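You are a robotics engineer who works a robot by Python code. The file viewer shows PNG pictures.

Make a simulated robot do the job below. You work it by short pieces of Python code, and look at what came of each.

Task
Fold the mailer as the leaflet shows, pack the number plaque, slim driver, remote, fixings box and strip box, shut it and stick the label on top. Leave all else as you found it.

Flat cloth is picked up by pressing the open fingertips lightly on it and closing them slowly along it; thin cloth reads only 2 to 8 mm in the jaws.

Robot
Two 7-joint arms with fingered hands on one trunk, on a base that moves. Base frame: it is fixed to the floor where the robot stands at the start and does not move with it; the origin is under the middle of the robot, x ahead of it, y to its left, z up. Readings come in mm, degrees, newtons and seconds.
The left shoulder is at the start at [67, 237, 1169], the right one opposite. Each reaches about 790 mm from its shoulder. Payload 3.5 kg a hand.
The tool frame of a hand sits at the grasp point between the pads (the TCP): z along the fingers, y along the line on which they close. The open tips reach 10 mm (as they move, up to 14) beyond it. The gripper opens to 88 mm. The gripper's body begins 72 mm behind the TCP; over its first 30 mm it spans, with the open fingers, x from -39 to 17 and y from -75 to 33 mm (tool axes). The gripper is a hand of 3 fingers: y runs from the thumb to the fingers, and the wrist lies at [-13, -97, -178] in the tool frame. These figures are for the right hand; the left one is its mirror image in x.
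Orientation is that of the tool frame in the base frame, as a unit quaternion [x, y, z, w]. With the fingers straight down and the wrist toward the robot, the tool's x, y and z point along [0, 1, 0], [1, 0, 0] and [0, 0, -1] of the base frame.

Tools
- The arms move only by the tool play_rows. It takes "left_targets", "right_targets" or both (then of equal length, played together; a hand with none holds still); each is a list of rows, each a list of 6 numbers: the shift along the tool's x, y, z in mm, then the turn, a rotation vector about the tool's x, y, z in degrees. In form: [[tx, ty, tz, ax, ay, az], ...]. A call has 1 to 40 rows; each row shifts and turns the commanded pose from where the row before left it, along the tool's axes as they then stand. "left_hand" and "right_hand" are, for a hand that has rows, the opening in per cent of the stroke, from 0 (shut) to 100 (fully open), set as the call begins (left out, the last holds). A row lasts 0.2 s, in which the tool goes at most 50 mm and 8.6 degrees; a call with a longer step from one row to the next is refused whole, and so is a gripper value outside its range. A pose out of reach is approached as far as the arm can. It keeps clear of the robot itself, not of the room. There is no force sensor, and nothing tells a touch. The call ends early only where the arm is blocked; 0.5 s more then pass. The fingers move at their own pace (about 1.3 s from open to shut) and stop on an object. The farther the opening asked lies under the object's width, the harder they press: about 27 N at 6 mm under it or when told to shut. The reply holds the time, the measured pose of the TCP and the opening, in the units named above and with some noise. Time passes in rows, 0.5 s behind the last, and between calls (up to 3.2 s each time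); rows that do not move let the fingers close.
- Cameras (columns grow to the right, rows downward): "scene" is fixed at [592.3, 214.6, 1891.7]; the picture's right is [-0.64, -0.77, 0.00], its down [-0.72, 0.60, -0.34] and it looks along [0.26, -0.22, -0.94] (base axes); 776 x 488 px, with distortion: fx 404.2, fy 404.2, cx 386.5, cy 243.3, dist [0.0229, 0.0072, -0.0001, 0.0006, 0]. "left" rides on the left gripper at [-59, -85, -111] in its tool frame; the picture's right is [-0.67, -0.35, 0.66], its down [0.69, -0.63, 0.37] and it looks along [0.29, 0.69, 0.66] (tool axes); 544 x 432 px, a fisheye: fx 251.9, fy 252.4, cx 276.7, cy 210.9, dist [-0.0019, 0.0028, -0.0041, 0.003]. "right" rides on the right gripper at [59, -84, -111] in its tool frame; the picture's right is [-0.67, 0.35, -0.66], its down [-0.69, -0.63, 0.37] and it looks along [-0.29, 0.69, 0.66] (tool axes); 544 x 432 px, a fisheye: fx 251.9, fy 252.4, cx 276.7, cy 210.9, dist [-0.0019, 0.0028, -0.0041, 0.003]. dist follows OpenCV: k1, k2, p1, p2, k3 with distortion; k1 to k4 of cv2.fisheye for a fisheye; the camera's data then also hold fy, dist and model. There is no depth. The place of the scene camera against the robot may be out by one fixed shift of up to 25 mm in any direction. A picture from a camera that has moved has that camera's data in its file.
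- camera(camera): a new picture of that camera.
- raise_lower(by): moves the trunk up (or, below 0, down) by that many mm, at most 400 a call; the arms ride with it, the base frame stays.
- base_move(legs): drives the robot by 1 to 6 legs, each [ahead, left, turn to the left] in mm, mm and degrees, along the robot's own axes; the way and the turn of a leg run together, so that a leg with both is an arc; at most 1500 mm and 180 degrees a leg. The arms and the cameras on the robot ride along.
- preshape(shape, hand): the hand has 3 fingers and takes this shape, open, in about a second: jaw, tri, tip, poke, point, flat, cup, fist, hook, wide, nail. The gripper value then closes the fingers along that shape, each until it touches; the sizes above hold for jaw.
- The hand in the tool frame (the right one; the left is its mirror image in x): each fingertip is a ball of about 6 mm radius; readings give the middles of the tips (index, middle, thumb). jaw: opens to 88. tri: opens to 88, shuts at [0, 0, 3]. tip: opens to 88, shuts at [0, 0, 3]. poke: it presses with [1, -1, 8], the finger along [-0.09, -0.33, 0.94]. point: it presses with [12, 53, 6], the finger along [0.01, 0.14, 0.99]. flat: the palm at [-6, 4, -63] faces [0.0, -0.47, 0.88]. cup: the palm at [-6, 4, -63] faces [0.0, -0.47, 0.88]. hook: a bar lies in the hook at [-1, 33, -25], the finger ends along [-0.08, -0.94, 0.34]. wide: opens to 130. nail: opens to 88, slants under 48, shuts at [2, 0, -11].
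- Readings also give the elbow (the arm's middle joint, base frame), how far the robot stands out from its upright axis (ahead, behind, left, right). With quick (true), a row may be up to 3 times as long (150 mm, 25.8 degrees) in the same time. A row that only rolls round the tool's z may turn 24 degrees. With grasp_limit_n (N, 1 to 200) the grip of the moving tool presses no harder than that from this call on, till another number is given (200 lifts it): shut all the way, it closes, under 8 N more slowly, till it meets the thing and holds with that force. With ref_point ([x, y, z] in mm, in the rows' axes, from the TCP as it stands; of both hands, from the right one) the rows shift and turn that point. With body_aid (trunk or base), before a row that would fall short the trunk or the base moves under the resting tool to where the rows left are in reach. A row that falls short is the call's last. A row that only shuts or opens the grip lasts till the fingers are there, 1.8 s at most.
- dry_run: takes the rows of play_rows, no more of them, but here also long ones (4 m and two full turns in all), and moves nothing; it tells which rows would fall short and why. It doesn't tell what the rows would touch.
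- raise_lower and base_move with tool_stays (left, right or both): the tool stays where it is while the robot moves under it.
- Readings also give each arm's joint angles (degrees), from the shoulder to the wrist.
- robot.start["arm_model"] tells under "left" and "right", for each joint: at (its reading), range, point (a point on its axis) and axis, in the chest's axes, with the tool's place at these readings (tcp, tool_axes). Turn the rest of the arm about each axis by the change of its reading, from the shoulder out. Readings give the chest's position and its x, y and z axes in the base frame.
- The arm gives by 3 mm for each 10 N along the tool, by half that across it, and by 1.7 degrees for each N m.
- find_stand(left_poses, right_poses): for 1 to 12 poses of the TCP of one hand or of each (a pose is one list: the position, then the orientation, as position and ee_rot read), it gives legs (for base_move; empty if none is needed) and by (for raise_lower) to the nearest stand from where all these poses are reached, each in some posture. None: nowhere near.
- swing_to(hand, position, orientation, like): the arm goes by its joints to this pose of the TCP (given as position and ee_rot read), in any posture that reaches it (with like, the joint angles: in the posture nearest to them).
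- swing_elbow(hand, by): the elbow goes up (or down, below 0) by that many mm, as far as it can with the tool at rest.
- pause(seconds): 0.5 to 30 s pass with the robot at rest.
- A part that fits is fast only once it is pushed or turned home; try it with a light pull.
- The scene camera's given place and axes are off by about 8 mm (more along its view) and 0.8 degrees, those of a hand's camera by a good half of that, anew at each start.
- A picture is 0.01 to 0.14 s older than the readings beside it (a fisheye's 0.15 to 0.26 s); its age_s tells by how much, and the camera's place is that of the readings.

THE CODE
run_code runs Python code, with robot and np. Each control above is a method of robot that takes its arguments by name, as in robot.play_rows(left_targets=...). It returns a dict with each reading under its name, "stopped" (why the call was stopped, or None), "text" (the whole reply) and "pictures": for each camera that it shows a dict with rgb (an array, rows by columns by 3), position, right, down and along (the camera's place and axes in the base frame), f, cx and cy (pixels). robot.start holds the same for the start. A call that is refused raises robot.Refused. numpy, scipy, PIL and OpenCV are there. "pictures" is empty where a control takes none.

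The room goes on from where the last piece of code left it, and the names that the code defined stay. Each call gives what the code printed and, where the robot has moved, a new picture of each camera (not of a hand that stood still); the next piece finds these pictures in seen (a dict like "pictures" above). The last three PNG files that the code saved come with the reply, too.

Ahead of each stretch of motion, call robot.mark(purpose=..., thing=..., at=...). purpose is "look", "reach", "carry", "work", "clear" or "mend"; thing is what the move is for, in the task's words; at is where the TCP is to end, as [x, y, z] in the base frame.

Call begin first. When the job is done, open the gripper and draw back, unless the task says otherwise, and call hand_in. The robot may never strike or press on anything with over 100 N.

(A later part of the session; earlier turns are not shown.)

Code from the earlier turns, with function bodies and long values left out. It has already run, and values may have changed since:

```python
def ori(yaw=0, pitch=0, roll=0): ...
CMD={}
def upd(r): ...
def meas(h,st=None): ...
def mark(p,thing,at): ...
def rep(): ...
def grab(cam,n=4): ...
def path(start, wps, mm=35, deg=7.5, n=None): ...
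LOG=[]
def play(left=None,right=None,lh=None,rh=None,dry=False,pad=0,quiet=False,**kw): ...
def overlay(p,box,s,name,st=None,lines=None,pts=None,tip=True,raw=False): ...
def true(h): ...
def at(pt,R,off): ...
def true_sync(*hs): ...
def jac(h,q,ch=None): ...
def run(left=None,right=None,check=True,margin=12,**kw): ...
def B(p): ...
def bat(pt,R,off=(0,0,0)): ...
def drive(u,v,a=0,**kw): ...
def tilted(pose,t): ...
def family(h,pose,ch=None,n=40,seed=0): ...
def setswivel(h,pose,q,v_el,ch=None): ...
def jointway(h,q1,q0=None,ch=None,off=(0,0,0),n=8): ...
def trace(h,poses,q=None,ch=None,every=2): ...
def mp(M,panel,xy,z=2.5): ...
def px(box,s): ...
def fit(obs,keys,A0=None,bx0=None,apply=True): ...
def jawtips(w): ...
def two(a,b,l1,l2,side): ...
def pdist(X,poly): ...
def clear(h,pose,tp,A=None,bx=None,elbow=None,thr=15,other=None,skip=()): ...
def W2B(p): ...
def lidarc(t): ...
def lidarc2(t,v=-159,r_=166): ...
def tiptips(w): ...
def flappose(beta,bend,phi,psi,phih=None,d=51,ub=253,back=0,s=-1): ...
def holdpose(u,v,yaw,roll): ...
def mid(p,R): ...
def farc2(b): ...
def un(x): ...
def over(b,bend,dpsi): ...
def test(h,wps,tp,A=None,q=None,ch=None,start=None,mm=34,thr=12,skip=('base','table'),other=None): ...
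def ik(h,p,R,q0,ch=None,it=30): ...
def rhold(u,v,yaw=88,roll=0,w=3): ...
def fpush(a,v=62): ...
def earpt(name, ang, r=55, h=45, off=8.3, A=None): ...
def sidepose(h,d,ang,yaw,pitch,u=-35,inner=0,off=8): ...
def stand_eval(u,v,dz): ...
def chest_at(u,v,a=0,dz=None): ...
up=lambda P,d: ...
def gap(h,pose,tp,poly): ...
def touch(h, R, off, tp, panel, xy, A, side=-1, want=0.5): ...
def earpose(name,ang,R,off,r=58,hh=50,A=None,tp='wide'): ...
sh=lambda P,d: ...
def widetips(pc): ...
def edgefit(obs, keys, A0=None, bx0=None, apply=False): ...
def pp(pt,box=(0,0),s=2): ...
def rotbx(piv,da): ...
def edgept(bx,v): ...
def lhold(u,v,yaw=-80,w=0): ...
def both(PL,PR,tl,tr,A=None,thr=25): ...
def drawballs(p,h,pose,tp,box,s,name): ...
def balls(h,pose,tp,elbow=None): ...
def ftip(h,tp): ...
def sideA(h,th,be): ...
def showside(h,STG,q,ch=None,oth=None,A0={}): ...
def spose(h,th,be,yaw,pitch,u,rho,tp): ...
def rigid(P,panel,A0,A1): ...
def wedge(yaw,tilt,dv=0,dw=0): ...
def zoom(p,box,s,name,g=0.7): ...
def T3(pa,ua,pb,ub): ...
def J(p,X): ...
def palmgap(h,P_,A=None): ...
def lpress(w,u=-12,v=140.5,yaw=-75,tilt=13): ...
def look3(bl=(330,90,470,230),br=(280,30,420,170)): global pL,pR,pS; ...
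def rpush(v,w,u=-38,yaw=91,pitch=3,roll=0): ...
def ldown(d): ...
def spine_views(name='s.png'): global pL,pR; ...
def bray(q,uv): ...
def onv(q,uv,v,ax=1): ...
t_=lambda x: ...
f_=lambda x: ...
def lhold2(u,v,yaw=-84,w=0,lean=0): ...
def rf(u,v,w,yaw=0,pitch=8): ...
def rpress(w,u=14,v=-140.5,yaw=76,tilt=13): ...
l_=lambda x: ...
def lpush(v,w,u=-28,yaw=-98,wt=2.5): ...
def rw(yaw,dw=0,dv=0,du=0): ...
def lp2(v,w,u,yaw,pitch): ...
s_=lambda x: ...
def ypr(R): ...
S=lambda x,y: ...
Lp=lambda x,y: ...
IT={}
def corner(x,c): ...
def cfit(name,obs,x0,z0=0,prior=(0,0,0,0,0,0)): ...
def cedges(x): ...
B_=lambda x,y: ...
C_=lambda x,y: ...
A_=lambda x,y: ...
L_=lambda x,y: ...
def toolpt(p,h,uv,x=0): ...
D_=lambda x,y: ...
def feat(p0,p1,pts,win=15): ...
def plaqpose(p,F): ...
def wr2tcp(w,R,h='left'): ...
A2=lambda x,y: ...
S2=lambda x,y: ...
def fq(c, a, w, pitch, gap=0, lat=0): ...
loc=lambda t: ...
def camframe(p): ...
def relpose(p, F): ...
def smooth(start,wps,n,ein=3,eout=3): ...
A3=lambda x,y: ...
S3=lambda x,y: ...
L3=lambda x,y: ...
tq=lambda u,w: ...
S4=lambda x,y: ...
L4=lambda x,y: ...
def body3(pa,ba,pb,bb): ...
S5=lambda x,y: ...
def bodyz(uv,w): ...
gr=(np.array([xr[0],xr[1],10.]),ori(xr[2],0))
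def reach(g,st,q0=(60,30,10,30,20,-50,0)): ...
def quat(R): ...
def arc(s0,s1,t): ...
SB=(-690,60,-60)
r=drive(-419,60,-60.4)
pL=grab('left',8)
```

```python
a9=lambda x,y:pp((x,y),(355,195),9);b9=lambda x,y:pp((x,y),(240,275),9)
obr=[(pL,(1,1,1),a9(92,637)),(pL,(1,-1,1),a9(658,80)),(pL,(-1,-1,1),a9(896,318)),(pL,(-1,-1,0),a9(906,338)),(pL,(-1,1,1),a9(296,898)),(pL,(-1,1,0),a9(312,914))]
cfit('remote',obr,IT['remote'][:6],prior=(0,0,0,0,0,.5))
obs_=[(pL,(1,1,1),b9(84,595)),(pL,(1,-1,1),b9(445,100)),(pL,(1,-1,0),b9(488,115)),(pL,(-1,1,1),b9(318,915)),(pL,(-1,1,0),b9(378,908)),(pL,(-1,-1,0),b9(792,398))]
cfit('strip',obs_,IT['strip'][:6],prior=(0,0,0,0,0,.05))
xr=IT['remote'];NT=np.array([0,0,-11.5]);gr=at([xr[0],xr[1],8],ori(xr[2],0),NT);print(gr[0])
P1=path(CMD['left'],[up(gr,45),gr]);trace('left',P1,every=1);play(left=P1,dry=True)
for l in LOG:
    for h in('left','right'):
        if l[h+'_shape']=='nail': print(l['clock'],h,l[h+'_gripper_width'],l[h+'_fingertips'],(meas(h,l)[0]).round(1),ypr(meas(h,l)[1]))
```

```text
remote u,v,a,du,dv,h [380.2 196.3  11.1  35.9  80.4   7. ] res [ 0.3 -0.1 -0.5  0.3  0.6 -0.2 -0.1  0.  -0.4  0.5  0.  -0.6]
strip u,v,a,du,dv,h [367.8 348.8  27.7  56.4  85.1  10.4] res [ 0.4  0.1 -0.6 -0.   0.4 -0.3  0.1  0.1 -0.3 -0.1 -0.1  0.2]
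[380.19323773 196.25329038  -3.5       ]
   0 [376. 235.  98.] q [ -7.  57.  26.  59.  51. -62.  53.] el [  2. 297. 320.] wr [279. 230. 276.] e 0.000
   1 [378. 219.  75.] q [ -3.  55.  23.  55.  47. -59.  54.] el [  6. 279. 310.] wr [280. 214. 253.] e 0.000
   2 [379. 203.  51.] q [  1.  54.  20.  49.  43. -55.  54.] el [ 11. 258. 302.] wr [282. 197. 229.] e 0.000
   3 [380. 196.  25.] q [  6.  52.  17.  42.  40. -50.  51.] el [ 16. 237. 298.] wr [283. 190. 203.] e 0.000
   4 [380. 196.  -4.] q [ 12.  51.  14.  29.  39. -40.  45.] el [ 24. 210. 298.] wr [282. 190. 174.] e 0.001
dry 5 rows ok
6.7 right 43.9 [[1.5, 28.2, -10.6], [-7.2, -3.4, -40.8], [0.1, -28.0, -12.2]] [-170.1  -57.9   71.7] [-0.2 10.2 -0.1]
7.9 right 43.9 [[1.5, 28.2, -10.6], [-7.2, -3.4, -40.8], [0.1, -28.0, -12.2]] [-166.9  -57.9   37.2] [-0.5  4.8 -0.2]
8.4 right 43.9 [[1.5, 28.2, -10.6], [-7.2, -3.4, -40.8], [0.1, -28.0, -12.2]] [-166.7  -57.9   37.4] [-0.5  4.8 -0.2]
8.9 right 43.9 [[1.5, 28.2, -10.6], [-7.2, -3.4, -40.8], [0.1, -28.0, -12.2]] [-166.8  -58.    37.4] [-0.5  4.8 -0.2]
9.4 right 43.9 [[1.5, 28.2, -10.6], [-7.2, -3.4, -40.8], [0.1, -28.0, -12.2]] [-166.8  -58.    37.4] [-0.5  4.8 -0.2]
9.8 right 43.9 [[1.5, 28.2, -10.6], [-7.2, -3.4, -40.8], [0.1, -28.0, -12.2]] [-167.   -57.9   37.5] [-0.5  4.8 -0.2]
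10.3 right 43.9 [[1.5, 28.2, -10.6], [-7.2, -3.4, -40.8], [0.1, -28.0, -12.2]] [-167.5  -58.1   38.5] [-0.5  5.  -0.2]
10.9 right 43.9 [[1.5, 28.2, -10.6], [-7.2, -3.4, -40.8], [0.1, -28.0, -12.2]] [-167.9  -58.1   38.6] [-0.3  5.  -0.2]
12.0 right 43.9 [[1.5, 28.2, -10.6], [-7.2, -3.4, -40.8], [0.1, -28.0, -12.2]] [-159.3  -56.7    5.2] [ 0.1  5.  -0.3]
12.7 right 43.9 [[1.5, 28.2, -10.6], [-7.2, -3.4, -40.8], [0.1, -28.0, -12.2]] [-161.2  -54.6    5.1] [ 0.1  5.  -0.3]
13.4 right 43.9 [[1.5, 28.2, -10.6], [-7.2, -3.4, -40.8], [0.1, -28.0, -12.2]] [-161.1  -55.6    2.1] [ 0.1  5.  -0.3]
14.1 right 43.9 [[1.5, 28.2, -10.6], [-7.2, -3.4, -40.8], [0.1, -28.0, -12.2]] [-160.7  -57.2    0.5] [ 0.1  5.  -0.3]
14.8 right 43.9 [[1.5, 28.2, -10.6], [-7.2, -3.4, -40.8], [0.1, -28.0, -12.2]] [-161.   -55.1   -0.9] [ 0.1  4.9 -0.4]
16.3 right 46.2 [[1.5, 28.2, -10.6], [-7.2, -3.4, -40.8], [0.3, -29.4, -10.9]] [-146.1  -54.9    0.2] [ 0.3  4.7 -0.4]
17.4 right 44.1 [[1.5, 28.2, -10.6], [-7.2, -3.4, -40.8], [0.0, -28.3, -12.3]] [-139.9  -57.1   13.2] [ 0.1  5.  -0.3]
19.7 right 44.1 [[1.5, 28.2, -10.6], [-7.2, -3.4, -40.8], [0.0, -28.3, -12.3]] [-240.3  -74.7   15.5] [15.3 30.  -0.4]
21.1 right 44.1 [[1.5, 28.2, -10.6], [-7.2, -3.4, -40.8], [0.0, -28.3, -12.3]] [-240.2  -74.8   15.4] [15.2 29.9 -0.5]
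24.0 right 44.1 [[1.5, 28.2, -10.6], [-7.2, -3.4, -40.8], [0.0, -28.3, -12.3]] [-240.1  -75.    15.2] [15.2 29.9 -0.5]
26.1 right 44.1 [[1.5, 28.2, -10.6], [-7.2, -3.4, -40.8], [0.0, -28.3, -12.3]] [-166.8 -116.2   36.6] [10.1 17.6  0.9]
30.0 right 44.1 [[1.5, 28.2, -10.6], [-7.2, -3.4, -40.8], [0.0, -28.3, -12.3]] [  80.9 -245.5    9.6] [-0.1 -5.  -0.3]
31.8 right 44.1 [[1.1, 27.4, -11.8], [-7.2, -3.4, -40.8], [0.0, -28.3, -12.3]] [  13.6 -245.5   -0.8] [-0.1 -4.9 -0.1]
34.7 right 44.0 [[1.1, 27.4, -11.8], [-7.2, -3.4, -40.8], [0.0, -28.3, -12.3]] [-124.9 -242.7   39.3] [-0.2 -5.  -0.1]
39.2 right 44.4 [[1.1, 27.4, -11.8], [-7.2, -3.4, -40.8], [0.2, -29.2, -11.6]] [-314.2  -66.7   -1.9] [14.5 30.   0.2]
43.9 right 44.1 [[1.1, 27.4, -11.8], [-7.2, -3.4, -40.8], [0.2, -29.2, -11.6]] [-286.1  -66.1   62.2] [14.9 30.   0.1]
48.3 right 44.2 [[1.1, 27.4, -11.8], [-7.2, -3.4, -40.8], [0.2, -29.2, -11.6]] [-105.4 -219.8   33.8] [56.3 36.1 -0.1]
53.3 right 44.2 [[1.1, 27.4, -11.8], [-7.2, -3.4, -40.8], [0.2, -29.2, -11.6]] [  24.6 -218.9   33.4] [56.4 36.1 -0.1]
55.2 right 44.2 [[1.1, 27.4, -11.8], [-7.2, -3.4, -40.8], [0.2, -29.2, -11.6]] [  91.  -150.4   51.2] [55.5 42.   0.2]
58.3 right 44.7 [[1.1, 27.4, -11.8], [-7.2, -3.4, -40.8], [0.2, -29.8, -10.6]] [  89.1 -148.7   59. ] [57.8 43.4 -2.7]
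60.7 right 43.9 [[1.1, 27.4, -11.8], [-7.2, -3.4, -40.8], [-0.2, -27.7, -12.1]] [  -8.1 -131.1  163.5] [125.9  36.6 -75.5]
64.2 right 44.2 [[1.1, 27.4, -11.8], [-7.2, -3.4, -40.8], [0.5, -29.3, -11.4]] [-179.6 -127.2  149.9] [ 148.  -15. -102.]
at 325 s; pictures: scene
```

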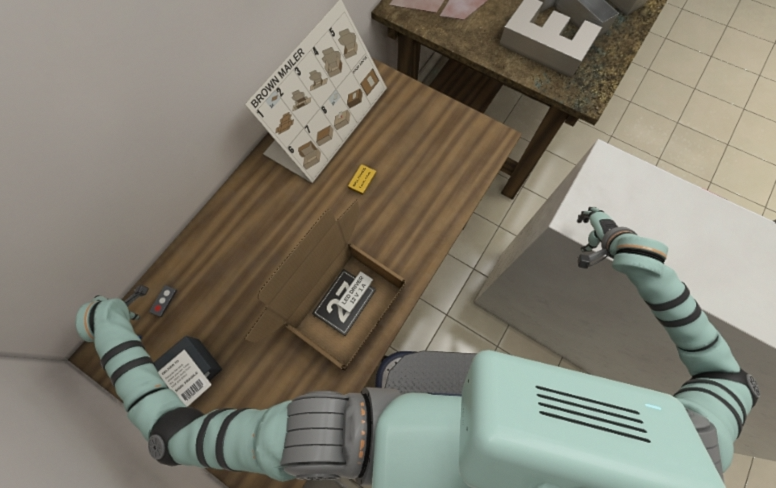

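```python
NT=np.array([-1,0,-11.4]);gr=at([xr[0]-.7,xr[1]+.3,4.8],ori(xr[2],-1.0),NT)
mark('reach','remote',gr[0])
upd(robot.preshape(shape='nail',hand='left'))
P1=smooth(CMD['left'],[up(gr,55),up(gr,9)],8,1,3)
r=run(left=P1,lh=52)
pL=grab('left',6);overlay(pL,(200,140,450,390),4,'l.png',lines=cedges(IT['remote']));print(true('left')[0])
```

```text
max step 26 mm 0.4 deg
left clear {'block': 758, 'wall': 59, 'table': 229, 'lim': 29} e 0.001 end q [ 11.  52.  15.  32.  41. -43.  45.] elbow [ 23. 216. 299.] wrist [284. 192. 182.]
dry 8 rows ok
t 328.4 stopped None base [-442.2   58.1  -60.6] chest z 1254.2
left [377.6 197.    1.8]  err [-1.5 -0.5 -0.6] rot [-0.2 -0.1  0.2] w 45.8 nail elbow [ 21. 218. 298.] q [  9.  52.  16.  33.  40. -44.  46.]
    tips [[-0.3, 28.4, -11.3], [8.1, -3.0, -38.4], [0.8, -29.3, -10.9]] -> [[405.7, 202.4, 12.6], [373.7, 204.7, 40.2], [348.9, 192.2, 13.1]]
right [-467.2 -469.6  224.2]  err [-0.6 -0.3 -0.1] rot [0. 0. 0.] w 55.3 wide elbow [-783. -277.  296.] q [ 17.  51. -14. 126.  62. -98.  70.]
    tips [[5.0, 33.0, 3.3], [-8.8, 32.8, 3.2], [0.3, -34.1, 2.8]] -> [[-446.6, -496.1, 223.6], [-458.7, -502.7, 223.7], [-483.5, -440.1, 218.6]]
[378.46231272 197.70449386   1.37222387]
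at 328 s; pictures: scene, left, l.png
```

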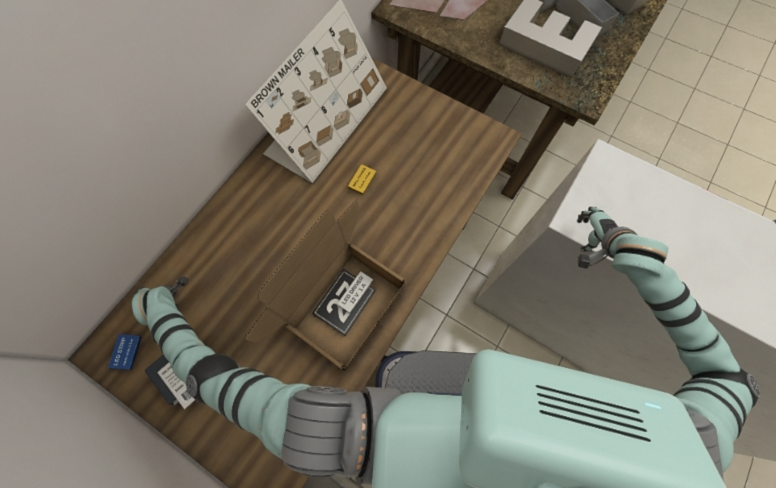

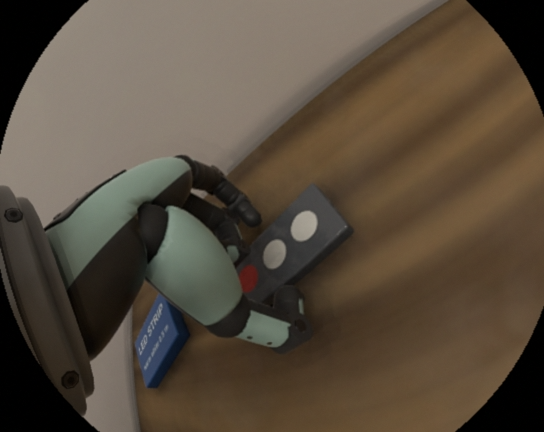

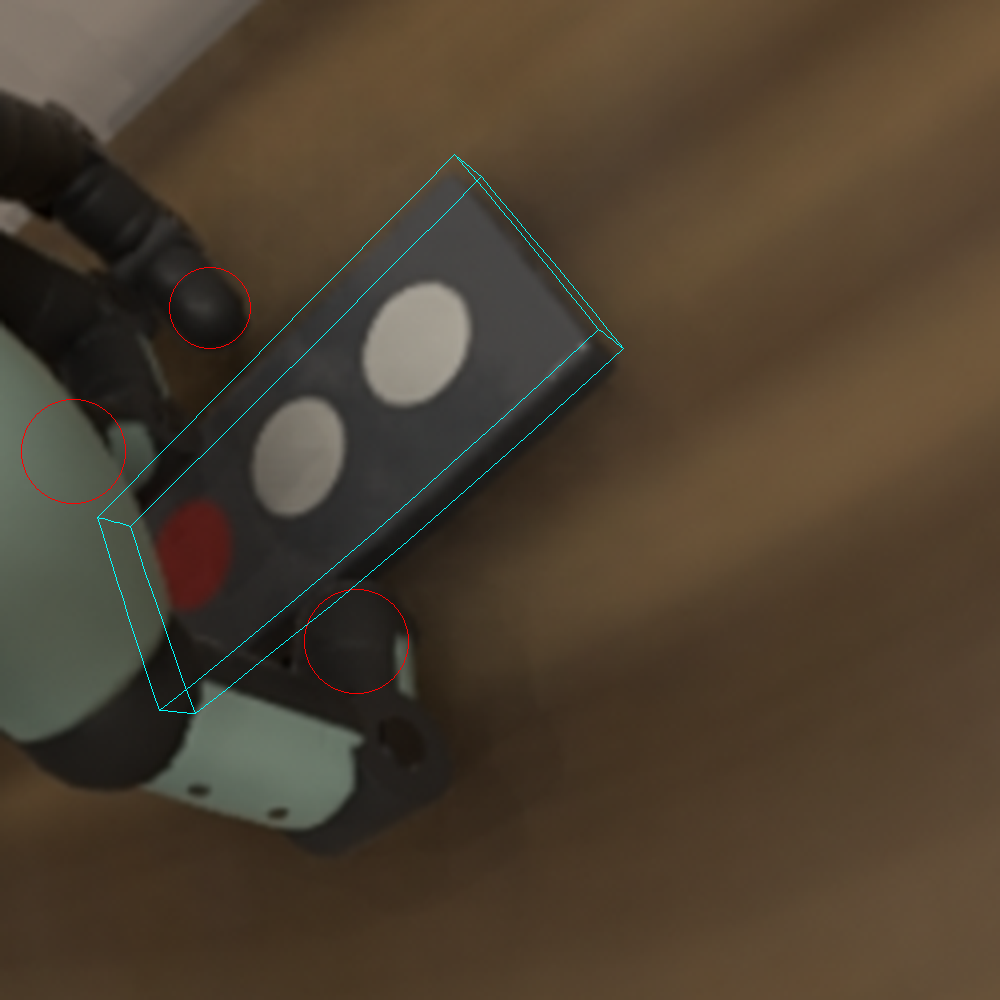

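```python
r=run(left=[sh(gr,[.5,.5,3]),sh(gr,[.5,.5,.5])])
r=play(left=[CMD['left']],lh=0,grasp_limit_n=5)
mark('carry','remote',B([10,-47,30]))
c0=CMD['left'];r=play(left=[up(c0,8),up(c0,16),up(c0,24)])
pL=grab('left',6);overlay(pL,(200,140,450,390),4,'l.png',lines=cedges(IT['remote']));print(true('left')[0])
```

```text
left clear {'block': 750, 'wall': 158, 'table': 230, 'lim': 23} e 0.000 end q [ 14.  51.  14.  26.  40. -40.  41.] elbow [ 28. 203. 302.] wrist [285. 192. 173.]
dry 2 rows ok
t 329.2 stopped None base [-442.2   58.1  -60.6] chest z 1254.8
left [376.8 197.7  -2.5]  err [-2.8 -0.3  3.6] rot [-0.2 -0.2  0.1] w 45.6 nail elbow [ 24. 205. 302.] q [ 12.  51.  15.  28.  40. -40.  43.]
    tips [[-0.3, 28.4, -11.3], [8.1, -3.0, -38.4], [0.8, -29.3, -10.9]] -> [[404.9, 203.0, 8.4], [372.8, 205.3, 35.9], [348.1, 192.9, 8.8]]
right [-468.7 -469.9  224.1]  err [-2.1 -0.6 -0.2] rot [ 0.  -0.1  0. ] w 55.3 wide elbow [-783. -277.  293.] q [ 17.  51. -14. 126.  62. -98.  70.]
    tips [[5.0, 33.0, 3.3], [-8.8, 32.8, 3.2], [0.3, -34.1, 2.8]] -> [[-448.0, -496.3, 223.5], [-460.2, -502.9, 223.6], [-485.0, -440.3, 218.5]]
t 329.9 stopped None base [-442.1   58.1  -60.6] chest z 1253.5
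left [379.9 196.2  -4. ]  err [ 0.3 -1.8  2.1] rot [-0.2 -0.6  0.2] w 38.4 nail elbow [ 28. 209. 301.] q [ 12.  52.  15.  28.  40. -40.  43.]
    tips [[-1.1, 22.8, -10.8], [8.1, -3.0, -38.4], [-0.8, -24.1, -11.2]] -> [[402.5, 199.6, 6.6], [375.6, 203.8, 34.4], [356.5, 190.8, 7.4]]
right [-466.8 -470.3  222.8]  err [-0.2 -1.  -1.5] rot [ 0.  -0.1  0. ] w 55.3 wide elbow [-783. -277.  293.] q [ 17.  51. -14. 126.  62. -98.  70.]
    tips [[5.0, 33.0, 3.3], [-8.8, 32.8, 3.2], [0.3, -34.1, 2.8]] -> [[-446.2, -496.7, 222.2], [-458.3, -503.3, 222.3], [-483.1, -440.7, 217.2]]
t 331.0 stopped None base [-442.2   58.1  -60.6] chest z 1253.5
left [377.9 198.3  18.5]  err [-1.7  0.3  0.6] rot [-0.1 -0.2  0.2] w 31.4 nail elbow [ 15. 235. 296.] q [  6.  52.  17.  40.  41. -49.  49.]
    tips [[-0.9, 20.8, -11.7], [7.1, -2.8, -46.5], [-0.8, -23.7, -12.2]] -> [[398.7, 201.5, 29.9], [374.5, 204.9, 65.0], [355.0, 192.9, 31.0]]
right [-465.8 -470.1  223.2]  err [ 0.8 -0.8 -1.1] rot [0. 0. 0.] w 55.3 wide elbow [-783. -277.  293.] q [ 17.  51. -14. 126.  62. -98.  70.]
    tips [[5.0, 33.0, 3.3], [-8.8, 32.8, 3.2], [0.3, -34.1, 2.8]] -> [[-445.2, -496.5, 222.6], [-457.3, -503.1, 222.7], [-482.1, -440.5, 217.6]]
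[378.54879071 197.57843149  17.59194643]
at 331 s; pictures: scene, left, l.png
```

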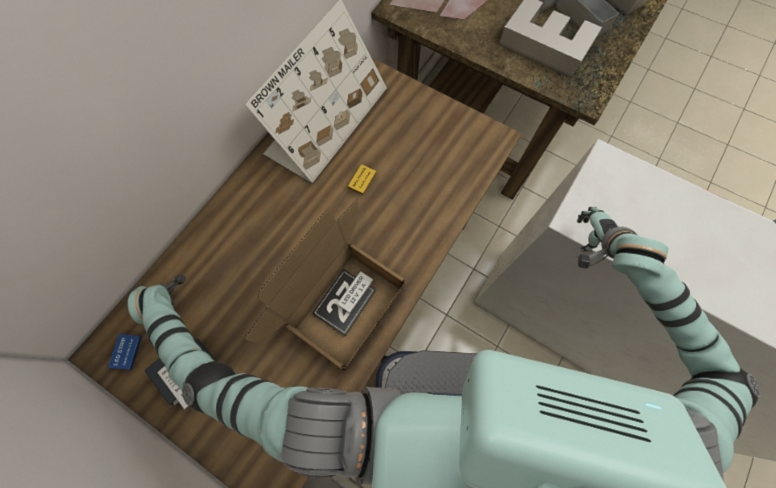

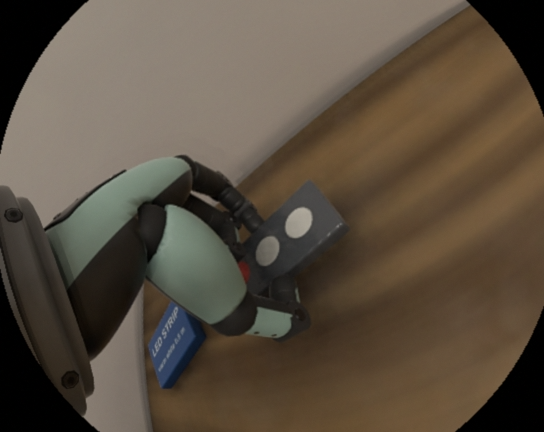

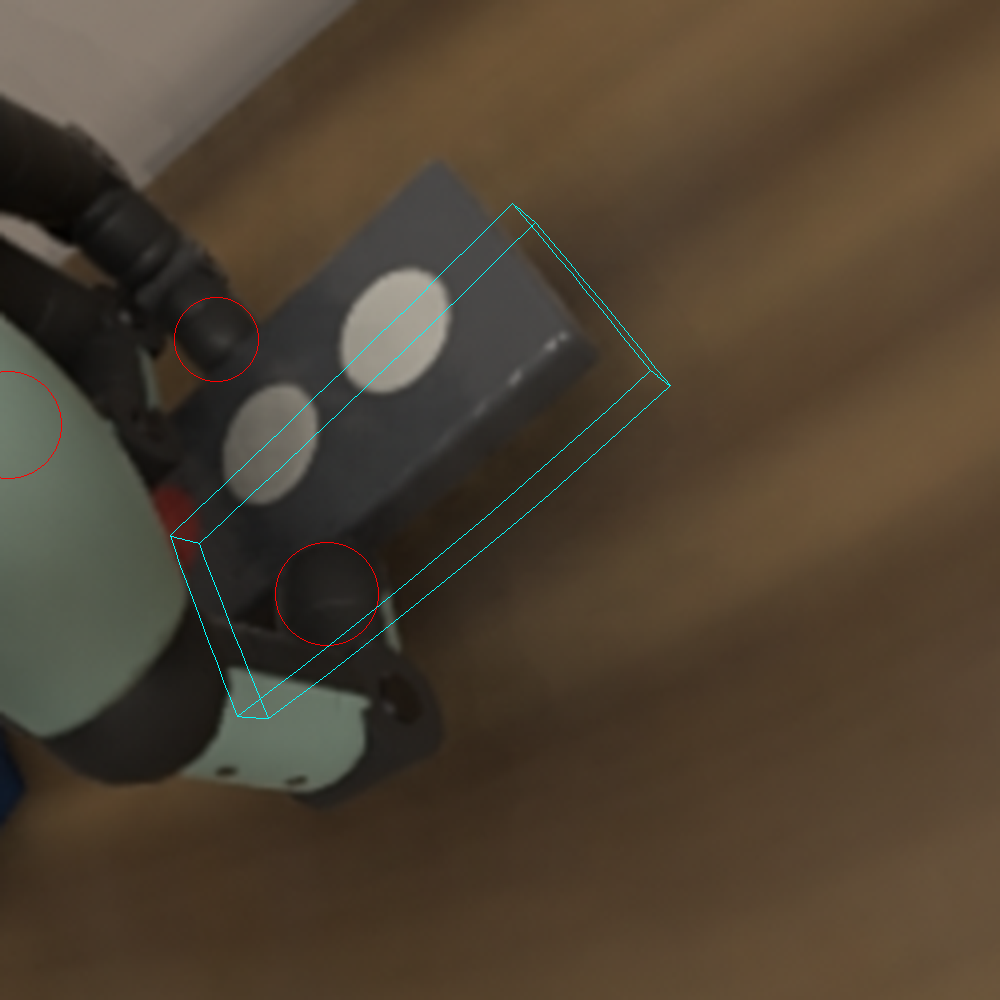

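```python
pLr=pL
lup=(np.array([378,240,112.]),ori(10,0));q0=trace('left',path(CMD['left'],[lup]),every=3)
def swiv(h,P_,q,ch,dw):
    # move the elbow along its circle by dw in height
    q=np.array(q,float);_,_,el,_=ik(h,*P_,q,ch);tgt=np.ravel(el)[2]+dw
    for _ in range(200):
        J=jac(h,q,ch)[3];n=np.linalg.svd(J)[2][-1];c=[]
        for s in(1,-1): q_,_,e_,_=ik(h,*P_,q+s*n*.7,ch);c.append((abs(np.ravel(e_)[2]-tgt),s,q_))
        d,s,q=min(c,key=lambda z:z[0])
        if d<1.5: break
    return q
for D,vb,dw in((258,58,0),(258,58,-40),(258,58,-60),(300,58,-40),(300,30,-40)):
    st=(-442-D,vb,-60.6);ch=chest_at(*st);l0=sh(lup,[-D,vb-58,0]);q=swiv('left',l0,q0,ch,dw) if dw else q0
    pe=bat([10,-47,21],ori(0,0))
    ws=[(np.array([20,215,122.]),ori(5,0)),(np.array([-55,150,125.]),ori(0,0)),(np.array([-66,30,120.]),pe[1]),(pe[0]+[-2,15,80],pe[1]),up(pe,35),pe]
    P_=smooth(l0,ws,22);print(D,vb,dw);trace('left',P_,q,ch,every=3)
```

```text
0 [379. 212.  49.] q [  2.  54.  20.  47.  45. -55.  51.] el [ 11. 258. 304.] wr [283. 207. 228.] e 0.000
   2 [378. 240. 112.] q [ -8.  58.  27.  59.  53. -64.  53.] el [  3. 301. 325.] wr [280. 236. 290.] e 0.000
max step 32 mm 1.4 deg
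258 58 0
   0 [113. 240. 113.] q [-10.  58.  28.  63.  53. -65.  54.] el [-261.  309.  324.] wr [ 15. 236. 291.] e 0.001
   3 [ 50. 227. 120.] q [-23.  53.  32.  85.  53. -72.  64.] el [-305.  353.  316.] wr [-47. 228. 298.] e 0.000
   6 [-25. 188. 124.] q [-31.  46.  31. 106.  50. -80.  74.] el [-347.  376.  306.] wr [-123.  197.  302.] e 0.000
   9 [-60. 121. 125.] q [-25.  44.  24. 114.  47. -90.  82.] el [-341.  354.  285.] wr [-157.  135.  302.] e 0.000
   12 [-66.  34. 120.] q [ -11.   43.   14.  112.   45. -100.   90.] el [-312.  293.  259.] wr [-162.   51.  298.] e 0.000
   15 [-62. -57. 111.] q [   5.   39.    4.  101.   40. -104.   94.] el [-289.  211.  242.] wr [-158.  -41.  289.] e 0.000
   18 [ -57. -104.   63.] q [ 13.  36.  -4.  87.  32. -95.  94.] el [-285.  168.  238.] wr [-154.  -88.  241.] e 0.000
   21 [ -57. -104.   21.] q [ 13.  35.  -8.  80.  27. -85.  94.] el [-289.  163.  235.] wr [-154.  -88.  199.] e 0.000
max step 32 mm 1.4 deg
258 58 -40
   0 [113. 240. 113.] q [ -1.  47.  45.  63.  41. -73.  42.] el [-270.  269.  282.] wr [ 15. 236. 291.] e 0.000
   3 [ 50. 227. 120.] q [-10.  38.  48.  85.  44. -83.  48.] el [-323.  294.  251.] wr [-47. 228. 298.] e 0.000
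   6 [-25. 188. 124.] q [-16.  28.  46. 107.  45. -92.  55.] el [-379.  302.  225.] wr [-123.  197.  302.] e 0.000
   9 [-60. 121. 125.] q [-12.  23.  38. 115.  41. -99.  61.] el [-390.  273.  207.] wr [-157.  135.  302.] e 0.000
   12 [-66.  34. 120.] q [  -2.   21.   29.  112.   33. -104.   67.] el [-373.  216.  195.] wr [-162.   51.  298.] e 0.000
   15 [-62. -57. 111.] q [  10.   19.   21.  102.   24. -104.   72.] el [-352.  150.  197.] wr [-158.  -41.  289.] e 0.000
   18 [ -57. -104.   63.] q [ 14.  19.  14.  87.  17. -93.  75.] el [-342.  126.  203.] wr [-154.  -87.  241.] e 0.000
   21 [ -57. -104.   21.] q [ 14.  20.  11.  80.  13. -84.  77.] el [-342.  129.  203.] wr [-154.  -88.  199.] e 0.000
max step 32 mm 1.4 deg
258 58 -60
   0 [113. 240. 113.] q [  9.  40.  61.  64.  29. -77.  30.] el [-270.  220.  260.] wr [ 15. 236. 291.] e 0.000
   3 [ 50. 227. 120.] q [  3.  28.  63.  86.  34. -89.  32.] el [-324.  221.  220.] wr [-47. 228. 298.] e 0.000
   6 [-25. 188. 124.] q [  0.  15.  62. 107.  37. -99.  35.] el [-387.  206.  189.] wr [-123.  197.  302.] e 0.000
   9 [-60. 121. 125.] q [   3.    7.   55.  115.   32. -102.   39.] el [-413.  171.  178.] wr [-157.  135.  302.] e 0.000
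   12 [-66.  34. 120.] q [  10.    4.   46.  113.   20. -101.   43.] el [-413.  124.  179.] wr [-162.   51.  298.] e 0.000
   15 [-62. -57. 111.] q [ 18.   3.  38. 102.   9. -98.  50.] el [-401.   77.  190.] wr [-158.  -41.  289.] e 0.000
   18 [ -57. -104.   63.] q [ 20.   4.  33.  88.   1. -86.  56.] el [-391.   68.  196.] wr [-154.  -87.  241.] e 0.000
   21 [ -57. -104.   21.] q [ 19.   6.  30.  80.  -2. -78.  58.] el [-389.   77.  194.] wr [-154.  -88.  199.] e 0.000
max step 30 mm 2.0 deg
300 58 -40
   0 [ 72. 238. 113.] q [ -1.  47.  45.  63.  41. -73.  42.] el [-311.  268.  282.] wr [-26. 235. 291.] e 0.001
   3 [ 20. 215. 122.] q [ -8.  39.  47.  83.  45. -82.  47.] el [-353.  287.  255.] wr [-78. 219. 300.] e 0.000
   6 [-46. 167. 125.] q [-12.  30.  44. 102.  44. -92.  54.] el [-398.  288.  228.] wr [-144.  178.  303.] e 0.000
   9 [-62.  99. 124.] q [ -6.  27.  37. 105.  40. -97.  60.] el [-395.  252.  214.] wr [-159.  113.  302.] e 0.000
   12 [-66.  18. 119.] q [   3.   25.   29.  102.   33. -100.   65.] el [-380.  199.  208.] wr [-162.   35.  297.] e 0.000
   15 [-61. -66. 109.] q [ 14.  24.  21.  91.  25. -98.  70.] el [-362.  138.  214.] wr [-158.  -50.  287.] e 0.000
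   18 [ -57. -104.   60.] q [ 19.  24.  15.  77.  17. -86.  72.] el [-355.  116.  220.] wr [-154.  -88.  237.] e 0.000
   21 [ -57. -104.   21.] q [ 19.  24.  12.  70.  14. -78.  73.] el [-355.  116.  220.] wr [-154.  -88.  199.] e 0.000
max step 29 mm 2.0 deg
300 30 -40
   0 [ 71. 213. 113.] q [ -1.  47.  46.  63.  41. -73.  42.] el [-312.  241.  282.] wr [-27. 210. 291.] e 0.001
   3 [ 16. 215. 122.] q [-11.  40.  49.  82.  47. -80.  43.] el [-361.  274.  259.] wr [-82. 219. 300.] e 0.000
   6 [-48. 166. 125.] q [-15.  31.  46. 102.  47. -89.  51.] el [-406.  276.  233.] wr [-146.  177.  303.] e 0.000
   9 [-63.  96. 124.] q [ -9.  28.  39. 106.  42. -95.  57.] el [-401.  242.  218.] wr [-159.  110.  301.] e 0.000
   12 [-66.  16. 119.] q [ -0.  26.  31. 103.  35. -99.  63.] el [-385.  191.  209.] wr [-162.   33.  297.] e 0.000
   15 [-61. -67. 109.] q [ 11.  24.  23.  94.  27. -98.  68.] el [-367.  130.  211.] wr [-158.  -51.  287.] e 0.000
   18 [ -57. -104.   59.] q [ 15.  24.  17.  81.  19. -87.  70.] el [-361.  109.  215.] wr [-154.  -88.  237.] e 0.000
   21 [ -57. -104.   21.] q [ 14.  25.  14.  74.  16. -78.  71.] el [-362.  110.  214.] wr [-154.  -88.  199.] e 0.000
at 331 s; pictures: none, as the robot has not moved
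```

```python
lup=(np.array([378,253,114.]),ori(10,0))
r=run(left=smooth(CMD['left'],[(np.array([379,215,70.]),CMD['left'][1]),lup],6,1,1),quiet=True)
upd(robot.swing_elbow(hand='left',by=-38));rep()
pL=grab('left',4);Fr=np.array([pp(x_,(200,140),4) for x_ in[(395,330),(270,445),(440,165),(570,340)]]);print((feat(pLr,pL,Fr,21)-Fr).round(1))
overlay(pL,(200,140,450,390),4,'l.png')
```

```text
max step 23 mm 0.6 deg
left clear {'block': 773, 'wall': 58, 'table': 229, 'lim': 39} e 0.001 end q [ -9.  59.  28.  59.  54. -63.  51.] elbow [  1. 306. 328.] wrist [280. 249. 292.]
dry 6 rows ok
t 333.6 stopped None base [-442.2   58.1  -60.6] chest z 1253.6
left [375.6 251.8 113.2]  err [-2.4 -1.2 -0.8] rot [ 0.   0.2 -0.1] w 30.7 nail elbow [-12. 274. 296.] q [ -3.  50.  44.  60.  44. -70.  41.]
    tips [[-0.7, 21.0, -10.3], [7.5, -1.7, -47.8], [-0.8, -22.7, -11.1]] -> [[396.5, 254.8, 123.4], [372.8, 258.9, 161.0], [353.4, 247.1, 124.3]]
right [-465.7 -470.   223.5]  err [ 0.8 -0.7 -0.8] rot [0. 0. 0.] w 55.3 wide elbow [-783. -274.  297.] q [ 17.  51. -14. 126.  62. -98.  70.]
    tips [[5.0, 33.0, 3.3], [-8.8, 32.8, 3.2], [0.3, -34.1, 2.8]] -> [[-445.1, -496.4, 222.9], [-457.2, -503.0, 223.0], [-482.1, -440.4, 217.9]]
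[[  -0.6    1. ]
 [  -0.2    1.5]
 [-290.1   10.8]
 [ -10.8    9.2]]
at 334 s; pictures: scene, left, l.png
```

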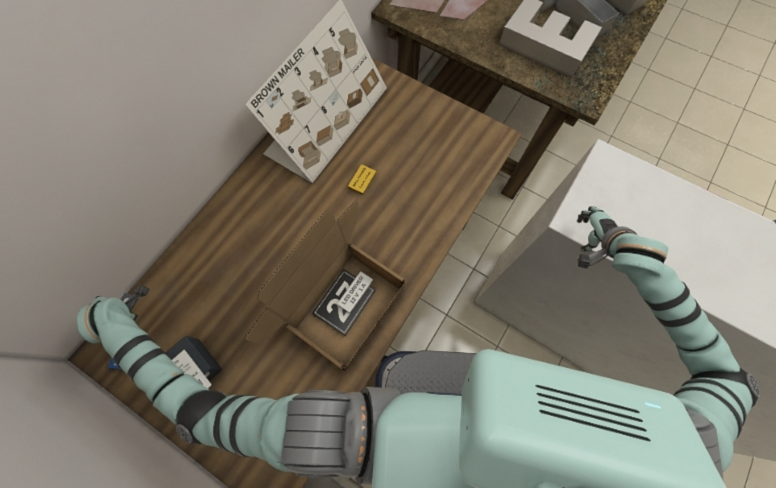

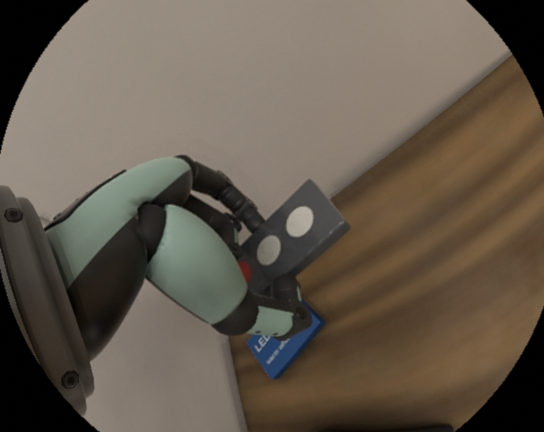

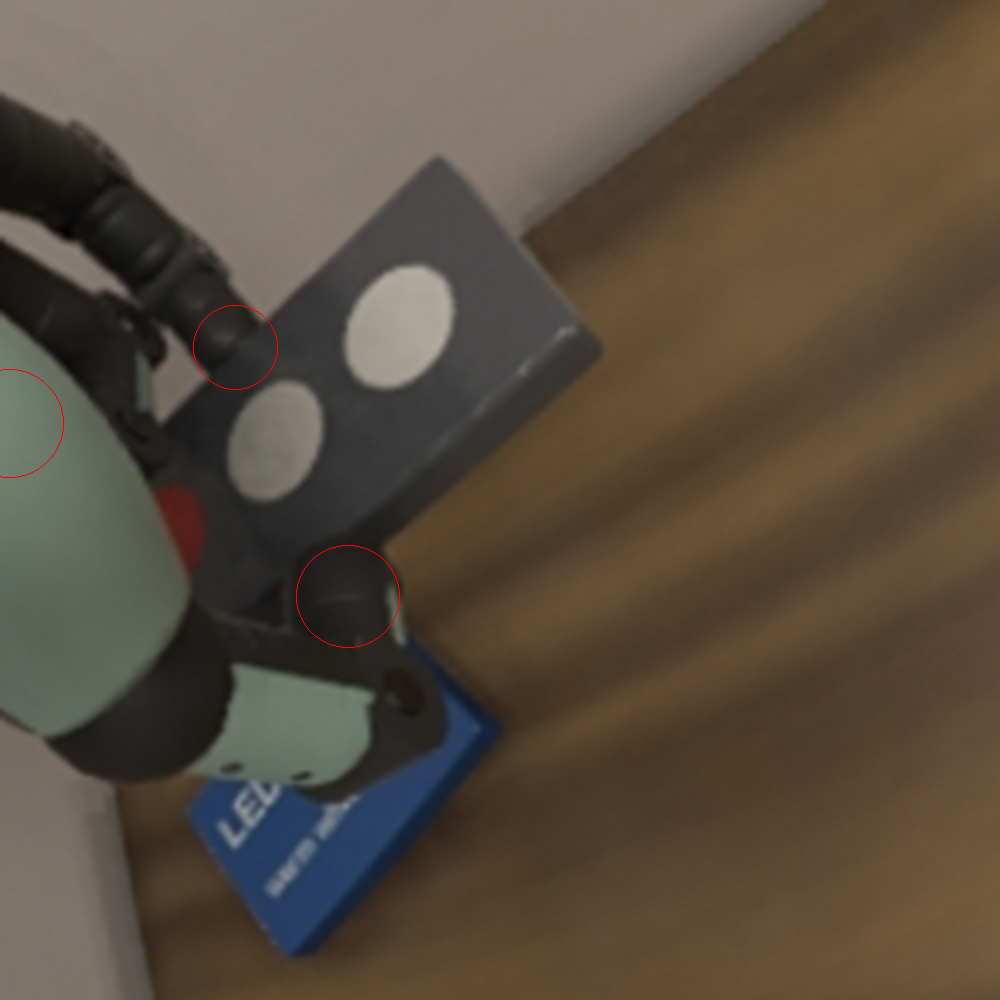

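```python
r=drive(-700,58,-60.6);true_sync();rep()
pe=bat([10,-47,22],ori(0,-1))
ws=[(np.array([20,218,122.]),ori(5,0)),(np.array([-52,150,122.]),ori(0,0)),(np.array([-64,30,118.]),pe[1]),(pe[0]+[-2,15,78],pe[1]),up(pe,35),pe]
PL=smooth(CMD['left'],ws,21,2,4);trace('left',PL,every=3)
for p_ in PL: print(clear('left',p_,'nail',thr=22,skip=('base','table')),end='')
play(left=PL,dry=True)
```

```text
t 335.9 stopped None base [-698.7   56.2  -60.6] chest z 1254.4
left [117.  248.2 113.1]  err [ 0.5  0.3 -0.4] rot [0. 0. 0.] w 30.7 nail elbow [-267.  271.  295.] q [ -3.  50.  44.  60.  44. -70.  42.]
    tips [[-0.7, 21.0, -10.3], [7.5, -1.7, -47.8], [-0.8, -22.7, -11.1]] -> [[137.8, 251.2, 123.3], [114.1, 255.4, 160.9], [94.8, 243.5, 124.2]]
right [-728.7 -472.5  223.7]  err [-0.6 -0.5  0.2] rot [0. 0. 0.] w 55.3 wide elbow [-1043.  -282.   297.] q [ 17.  51. -14. 126.  62. -98.  70.]
    tips [[5.0, 33.0, 3.3], [-8.8, 32.8, 3.2], [0.3, -34.1, 2.8]] -> [[-708.1, -499.0, 223.1], [-720.2, -505.6, 223.3], [-744.9, -443.0, 218.0]]
max step 34 mm 1.5 deg
   0 [106. 247. 115.] q [ -4.  48.  44.  64.  44. -72.  43.] el [-276.  280.  287.] wr [  9. 244. 293.] e 0.000
   3 [ 32. 224. 122.] q [-14.  38.  46.  90.  47. -83.  51.] el [-337.  309.  255.] wr [-66. 227. 300.] e 0.000
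   6 [-41. 171. 122.] q [-18.  28.  41. 109.  45. -92.  59.] el [-386.  310.  230.] wr [-138.  182.  300.] e 0.000
   9 [-61.  92. 121.] q [ -11.   25.   33.  113.   40. -100.   65.] el [-378.  267.  212.] wr [-156.  107.  300.] e 0.000
   12 [-64.   1. 116.] q [   1.   23.   24.  107.   33. -105.   71.] el [-356.  201.  202.] wr [-157.   17.  296.] e 0.000
   15 [-60. -86. 102.] q [  13.   21.   16.   95.   25. -103.   76.] el [-338.  137.  207.] wr [-153.  -70.  281.] e 0.000
   18 [ -57. -104.   40.] q [ 14.  22.  10.  82.  18. -88.  78.] el [-334.  132.  209.] wr [-151.  -88.  219.] e 0.000
   20 [ -57. -104.   22.] q [ 14.  22.   9.  79.  16. -85.  78.] el [-334.  133.  209.] wr [-151.  -88.  202.] e 0.000
{'cam/ll': 19}{}{}{}{}{}{}{}{}{}{}{}{}{}{}{'index/lid': 22}{'index/lid': 19}{'index/back': 19, 'index/lid': 18}{'index/back': 17, 'index/lid': 19}{'index/back': 17}{'index/back': 16}dry 21 rows ok
at 336 s; pictures: scene, right, left
```

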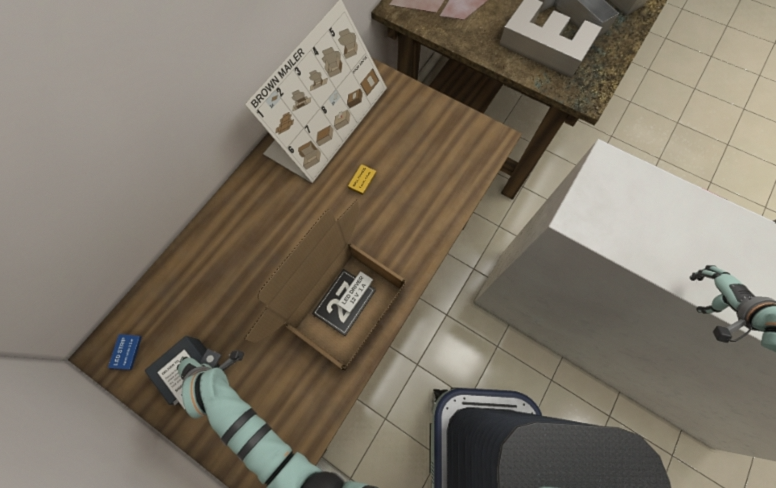

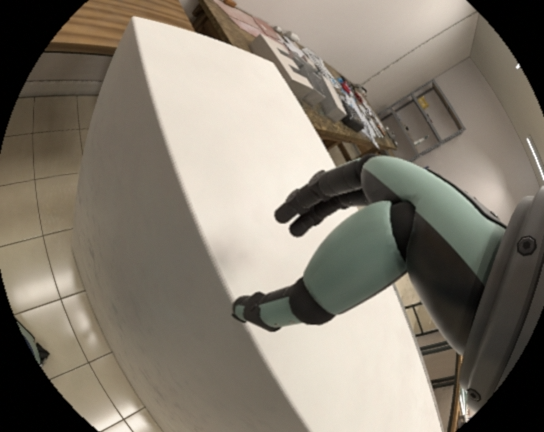

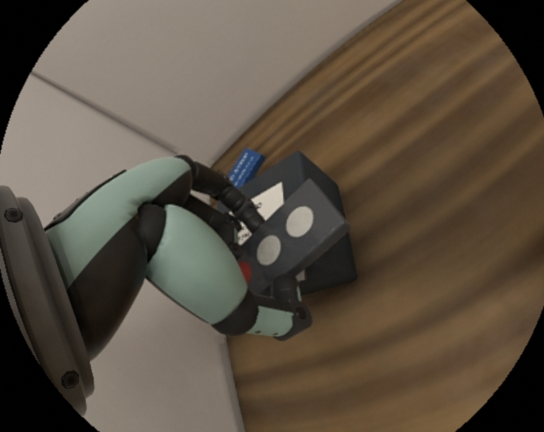

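```python
pS=grab('scene',4)
cfit('driver',[(pS,(1,-1,1),S3(589,266)),(pS,(-1,-1,1),S3(674,323)),(pS,(-1,1,1),S3(521,537)),(pS,(1,1,1),S3(438,479))],[-57,-104,-2,42,110,12],z0=13,prior=(0,0,0,0,0,3))
x=IT['driver'];print(W2B([x[0],x[1],0]))
pe=(np.array([x[0]+.5,x[1],21.3]),ori(x[2],-1))
ws=[(np.array([20,218,122.]),ori(5,0)),(np.array([-52,150,122.]),ori(0,0)),(np.array([-64,30,118.]),pe[1]),(pe[0]+[-2,15,78],pe[1]),up(pe,35),pe]
PL=smooth(CMD['left'],ws,21,2,4)
mark('carry','remote',pe[0])
r=run(left=PL)
pL=grab('left',4);overlay(pL,(100,60,500,420),2.7,'l.png',lines=cedges(IT['driver']));print(true('left')[0])
```

```text
driver u,v,a,du,dv,h [ -56.9 -103.4   -1.6   43.3  109.4   12. ] res [ 0.1  0.1 -0.1 -0.1  0.1  0.  -0.2 -0.1]
[ 10.35554809 -46.06431807   0.        ]
max step 34 mm 1.5 deg
left clear {'block': 544, 'wall': 51, 'table': 172, 'lim': 31} e 0.001 end q [ 14.  22.   9.  79.  16. -85.  79.] elbow [-334.  132.  209.] wrist [-150.  -88.  201.]
dry 21 rows ok
t 340.5 stopped None base [-698.5   56.2  -60.6] chest z 1255.2
left [ -55.  -103.4   23. ]  err [ 1.5 -0.   1.7] rot [ 0.  -0.3  0. ] w 31.4 nail elbow [-338.  130.  205.] q [ 13.  22.  10.  81.  16. -85.  78.]
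    tips [[-0.7, 21.0, -10.3], [7.5, -1.7, -47.8], [-0.8, -22.7, -11.1]] -> [[-33.8, -104.7, 33.0], [-55.8, -95.9, 70.8], [-77.5, -103.6, 34.4]]
right [-728.6 -473.   223.7]  err [-0.5 -0.9  0.2] rot [0. 0. 0.] w 55.3 wide elbow [-1043.  -282.   297.] q [ 17.  51. -14. 126.  62. -98.  70.]
    tips [[5.0, 33.0, 3.3], [-8.8, 32.8, 3.2], [0.3, -34.1, 2.8]] -> [[-708.0, -499.5, 223.1], [-720.2, -506.0, 223.3], [-744.9, -443.4, 218.0]]
[ -55.71344365 -102.42495303   21.92033723]
at 341 s; pictures: scene, left, l.png
```

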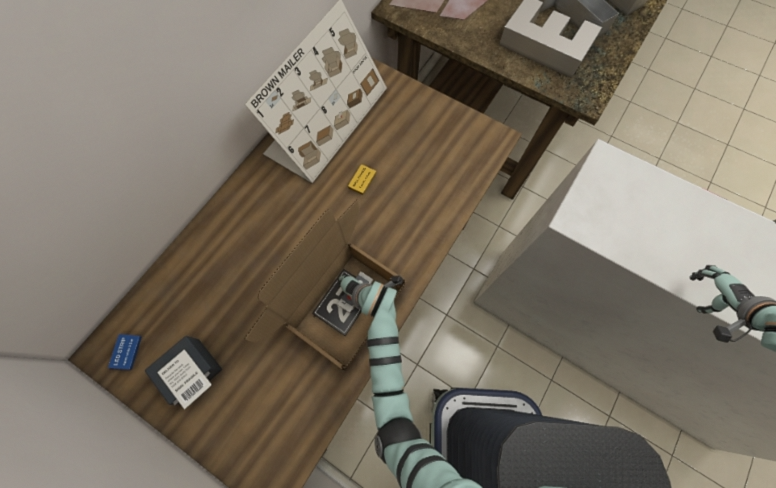

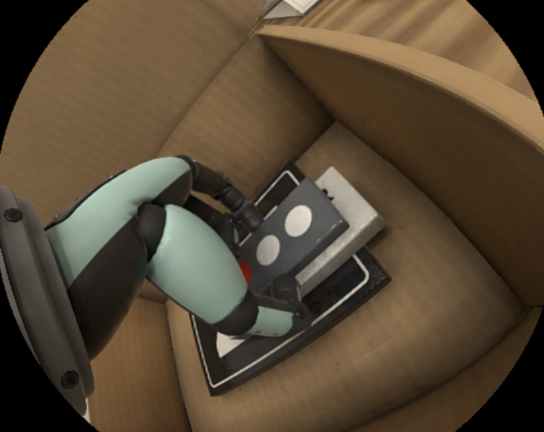

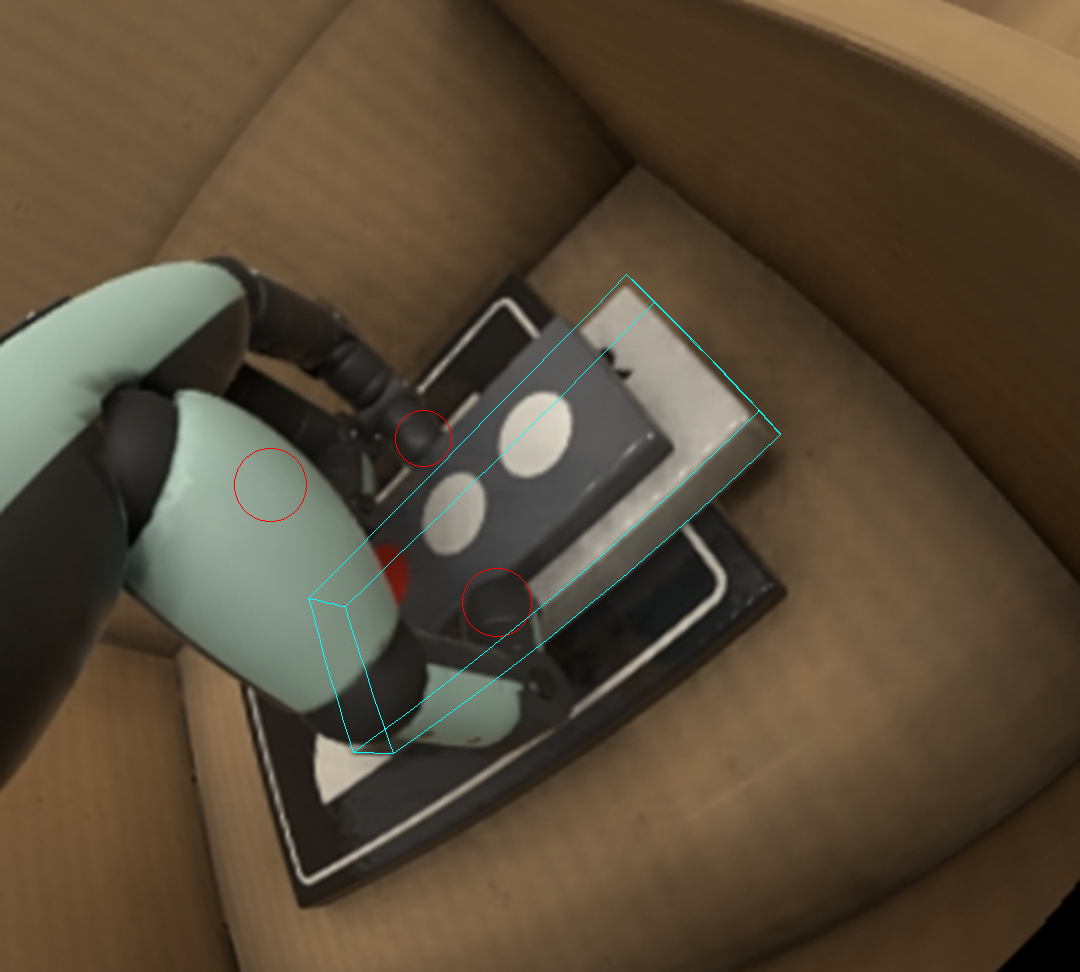

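```python
pe2=sh(pe,[-1.5,0,-3.2]);r=run(left=[pe2],quiet=True)
xs=IT['strip'];lpre=(np.array([112,325,118.]),ori(xs[2],0))
ws=[up(pe2,35),(pe[0]+[-4,15,85],pe[1]),(np.array([-62,30,125.]),pe[1]),(np.array([-45,150,128.]),ori(2,0)),(np.array([25,240,124.]),ori(12,0)),lpre]
PL=[pe2,pe2]+smooth(pe2,ws,19,2,2);trace('left',PL,every=4)
print([c_ for c_ in[clear('left',p_,'nail',thr=15,skip=('base','table')) for p_ in PL] if c_])
mark('clear','remote',lpre[0])
r=run(left=PL,lh=52)
pS=grab('scene',4);zoom(pS,(270,230,420,380),6.5,'s.png')
```

```text
left clear {'block': 544, 'wall': 234, 'table': 172, 'lim': 44} e 0.001 end q [ 13.  22.   9.  79.  15. -84.  78.] elbow [-337.  131.  208.] wrist [-151.  -88.  198.]
dry 1 rows ok
max step 39 mm 4.3 deg
   0 [ -58. -103.   18.] q [ 13.  22.  10.  79.  15. -84.  78.] el [-338.  130.  207.] wr [-151.  -88.  198.] e 0.000
   4 [-59. -97.  89.] q [  14.   21.   15.   92.   22. -100.   77.] el [-339.  128.  207.] wr [-153.  -82.  268.] e 0.000
   8 [-62.  20. 124.] q [  -0.   23.   28.  110.   35. -106.   70.] el [-361.  207.  201.] wr [-155.   35.  304.] e 0.000
   12 [-44. 152. 128.] q [-15.  27.  41. 111.  44. -96.  61.] el [-383.  292.  222.] wr [-142.  161.  306.] e 0.000
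   16 [ 40. 256. 123.] q [-13.  37.  50.  87.  43. -85.  56.] el [-335.  303.  254.] wr [-57. 243. 301.] e 0.000
   20 [112. 325. 118.] q [ -4.  51.  50.  54.  36. -73.  54.] el [-267.  282.  301.] wr [ 20. 291. 296.] e 0.000
[]
left clear {'block': 540, 'wall': 60, 'table': 172, 'lim': 31} e 0.001 end q [ -4.  51.  50.  54.  36. -73.  54.] elbow [-267.  282.  301.] wrist [ 20. 291. 296.]
dry 21 rows ok
t 346.6 stopped None base [-698.6   56.2  -60.6] chest z 1253.5
left [112.4 325.  118.1]  err [ 0.4 -0.   0.1] rot [ 0.3  0.2 -0.1] w 47.7 nail elbow [-266.  281.  302.] q [ -4.  51.  51.  55.  36. -73.  53.]
    tips [[0.4, 29.3, -9.9], [8.3, -2.6, -39.4], [0.6, -30.2, -11.5]] -> [[138.2, 338.9, 128.0], [106.4, 330.9, 157.5], [85.4, 311.4, 129.6]]
right [-726.1 -472.1  223.7]  err [ 2.  -0.1  0.2] rot [-0.   0.1 -0. ] w 55.3 wide elbow [-1043.  -282.   297.] q [ 17.  51. -14. 126.  62. -98.  70.]
    tips [[5.0, 33.0, 3.3], [-8.8, 32.8, 3.2], [0.3, -34.1, 2.8]] -> [[-705.5, -498.6, 223.1], [-717.7, -505.2, 223.2], [-742.4, -442.5, 218.0]]
at 347 s; pictures: scene, left, s.png
```

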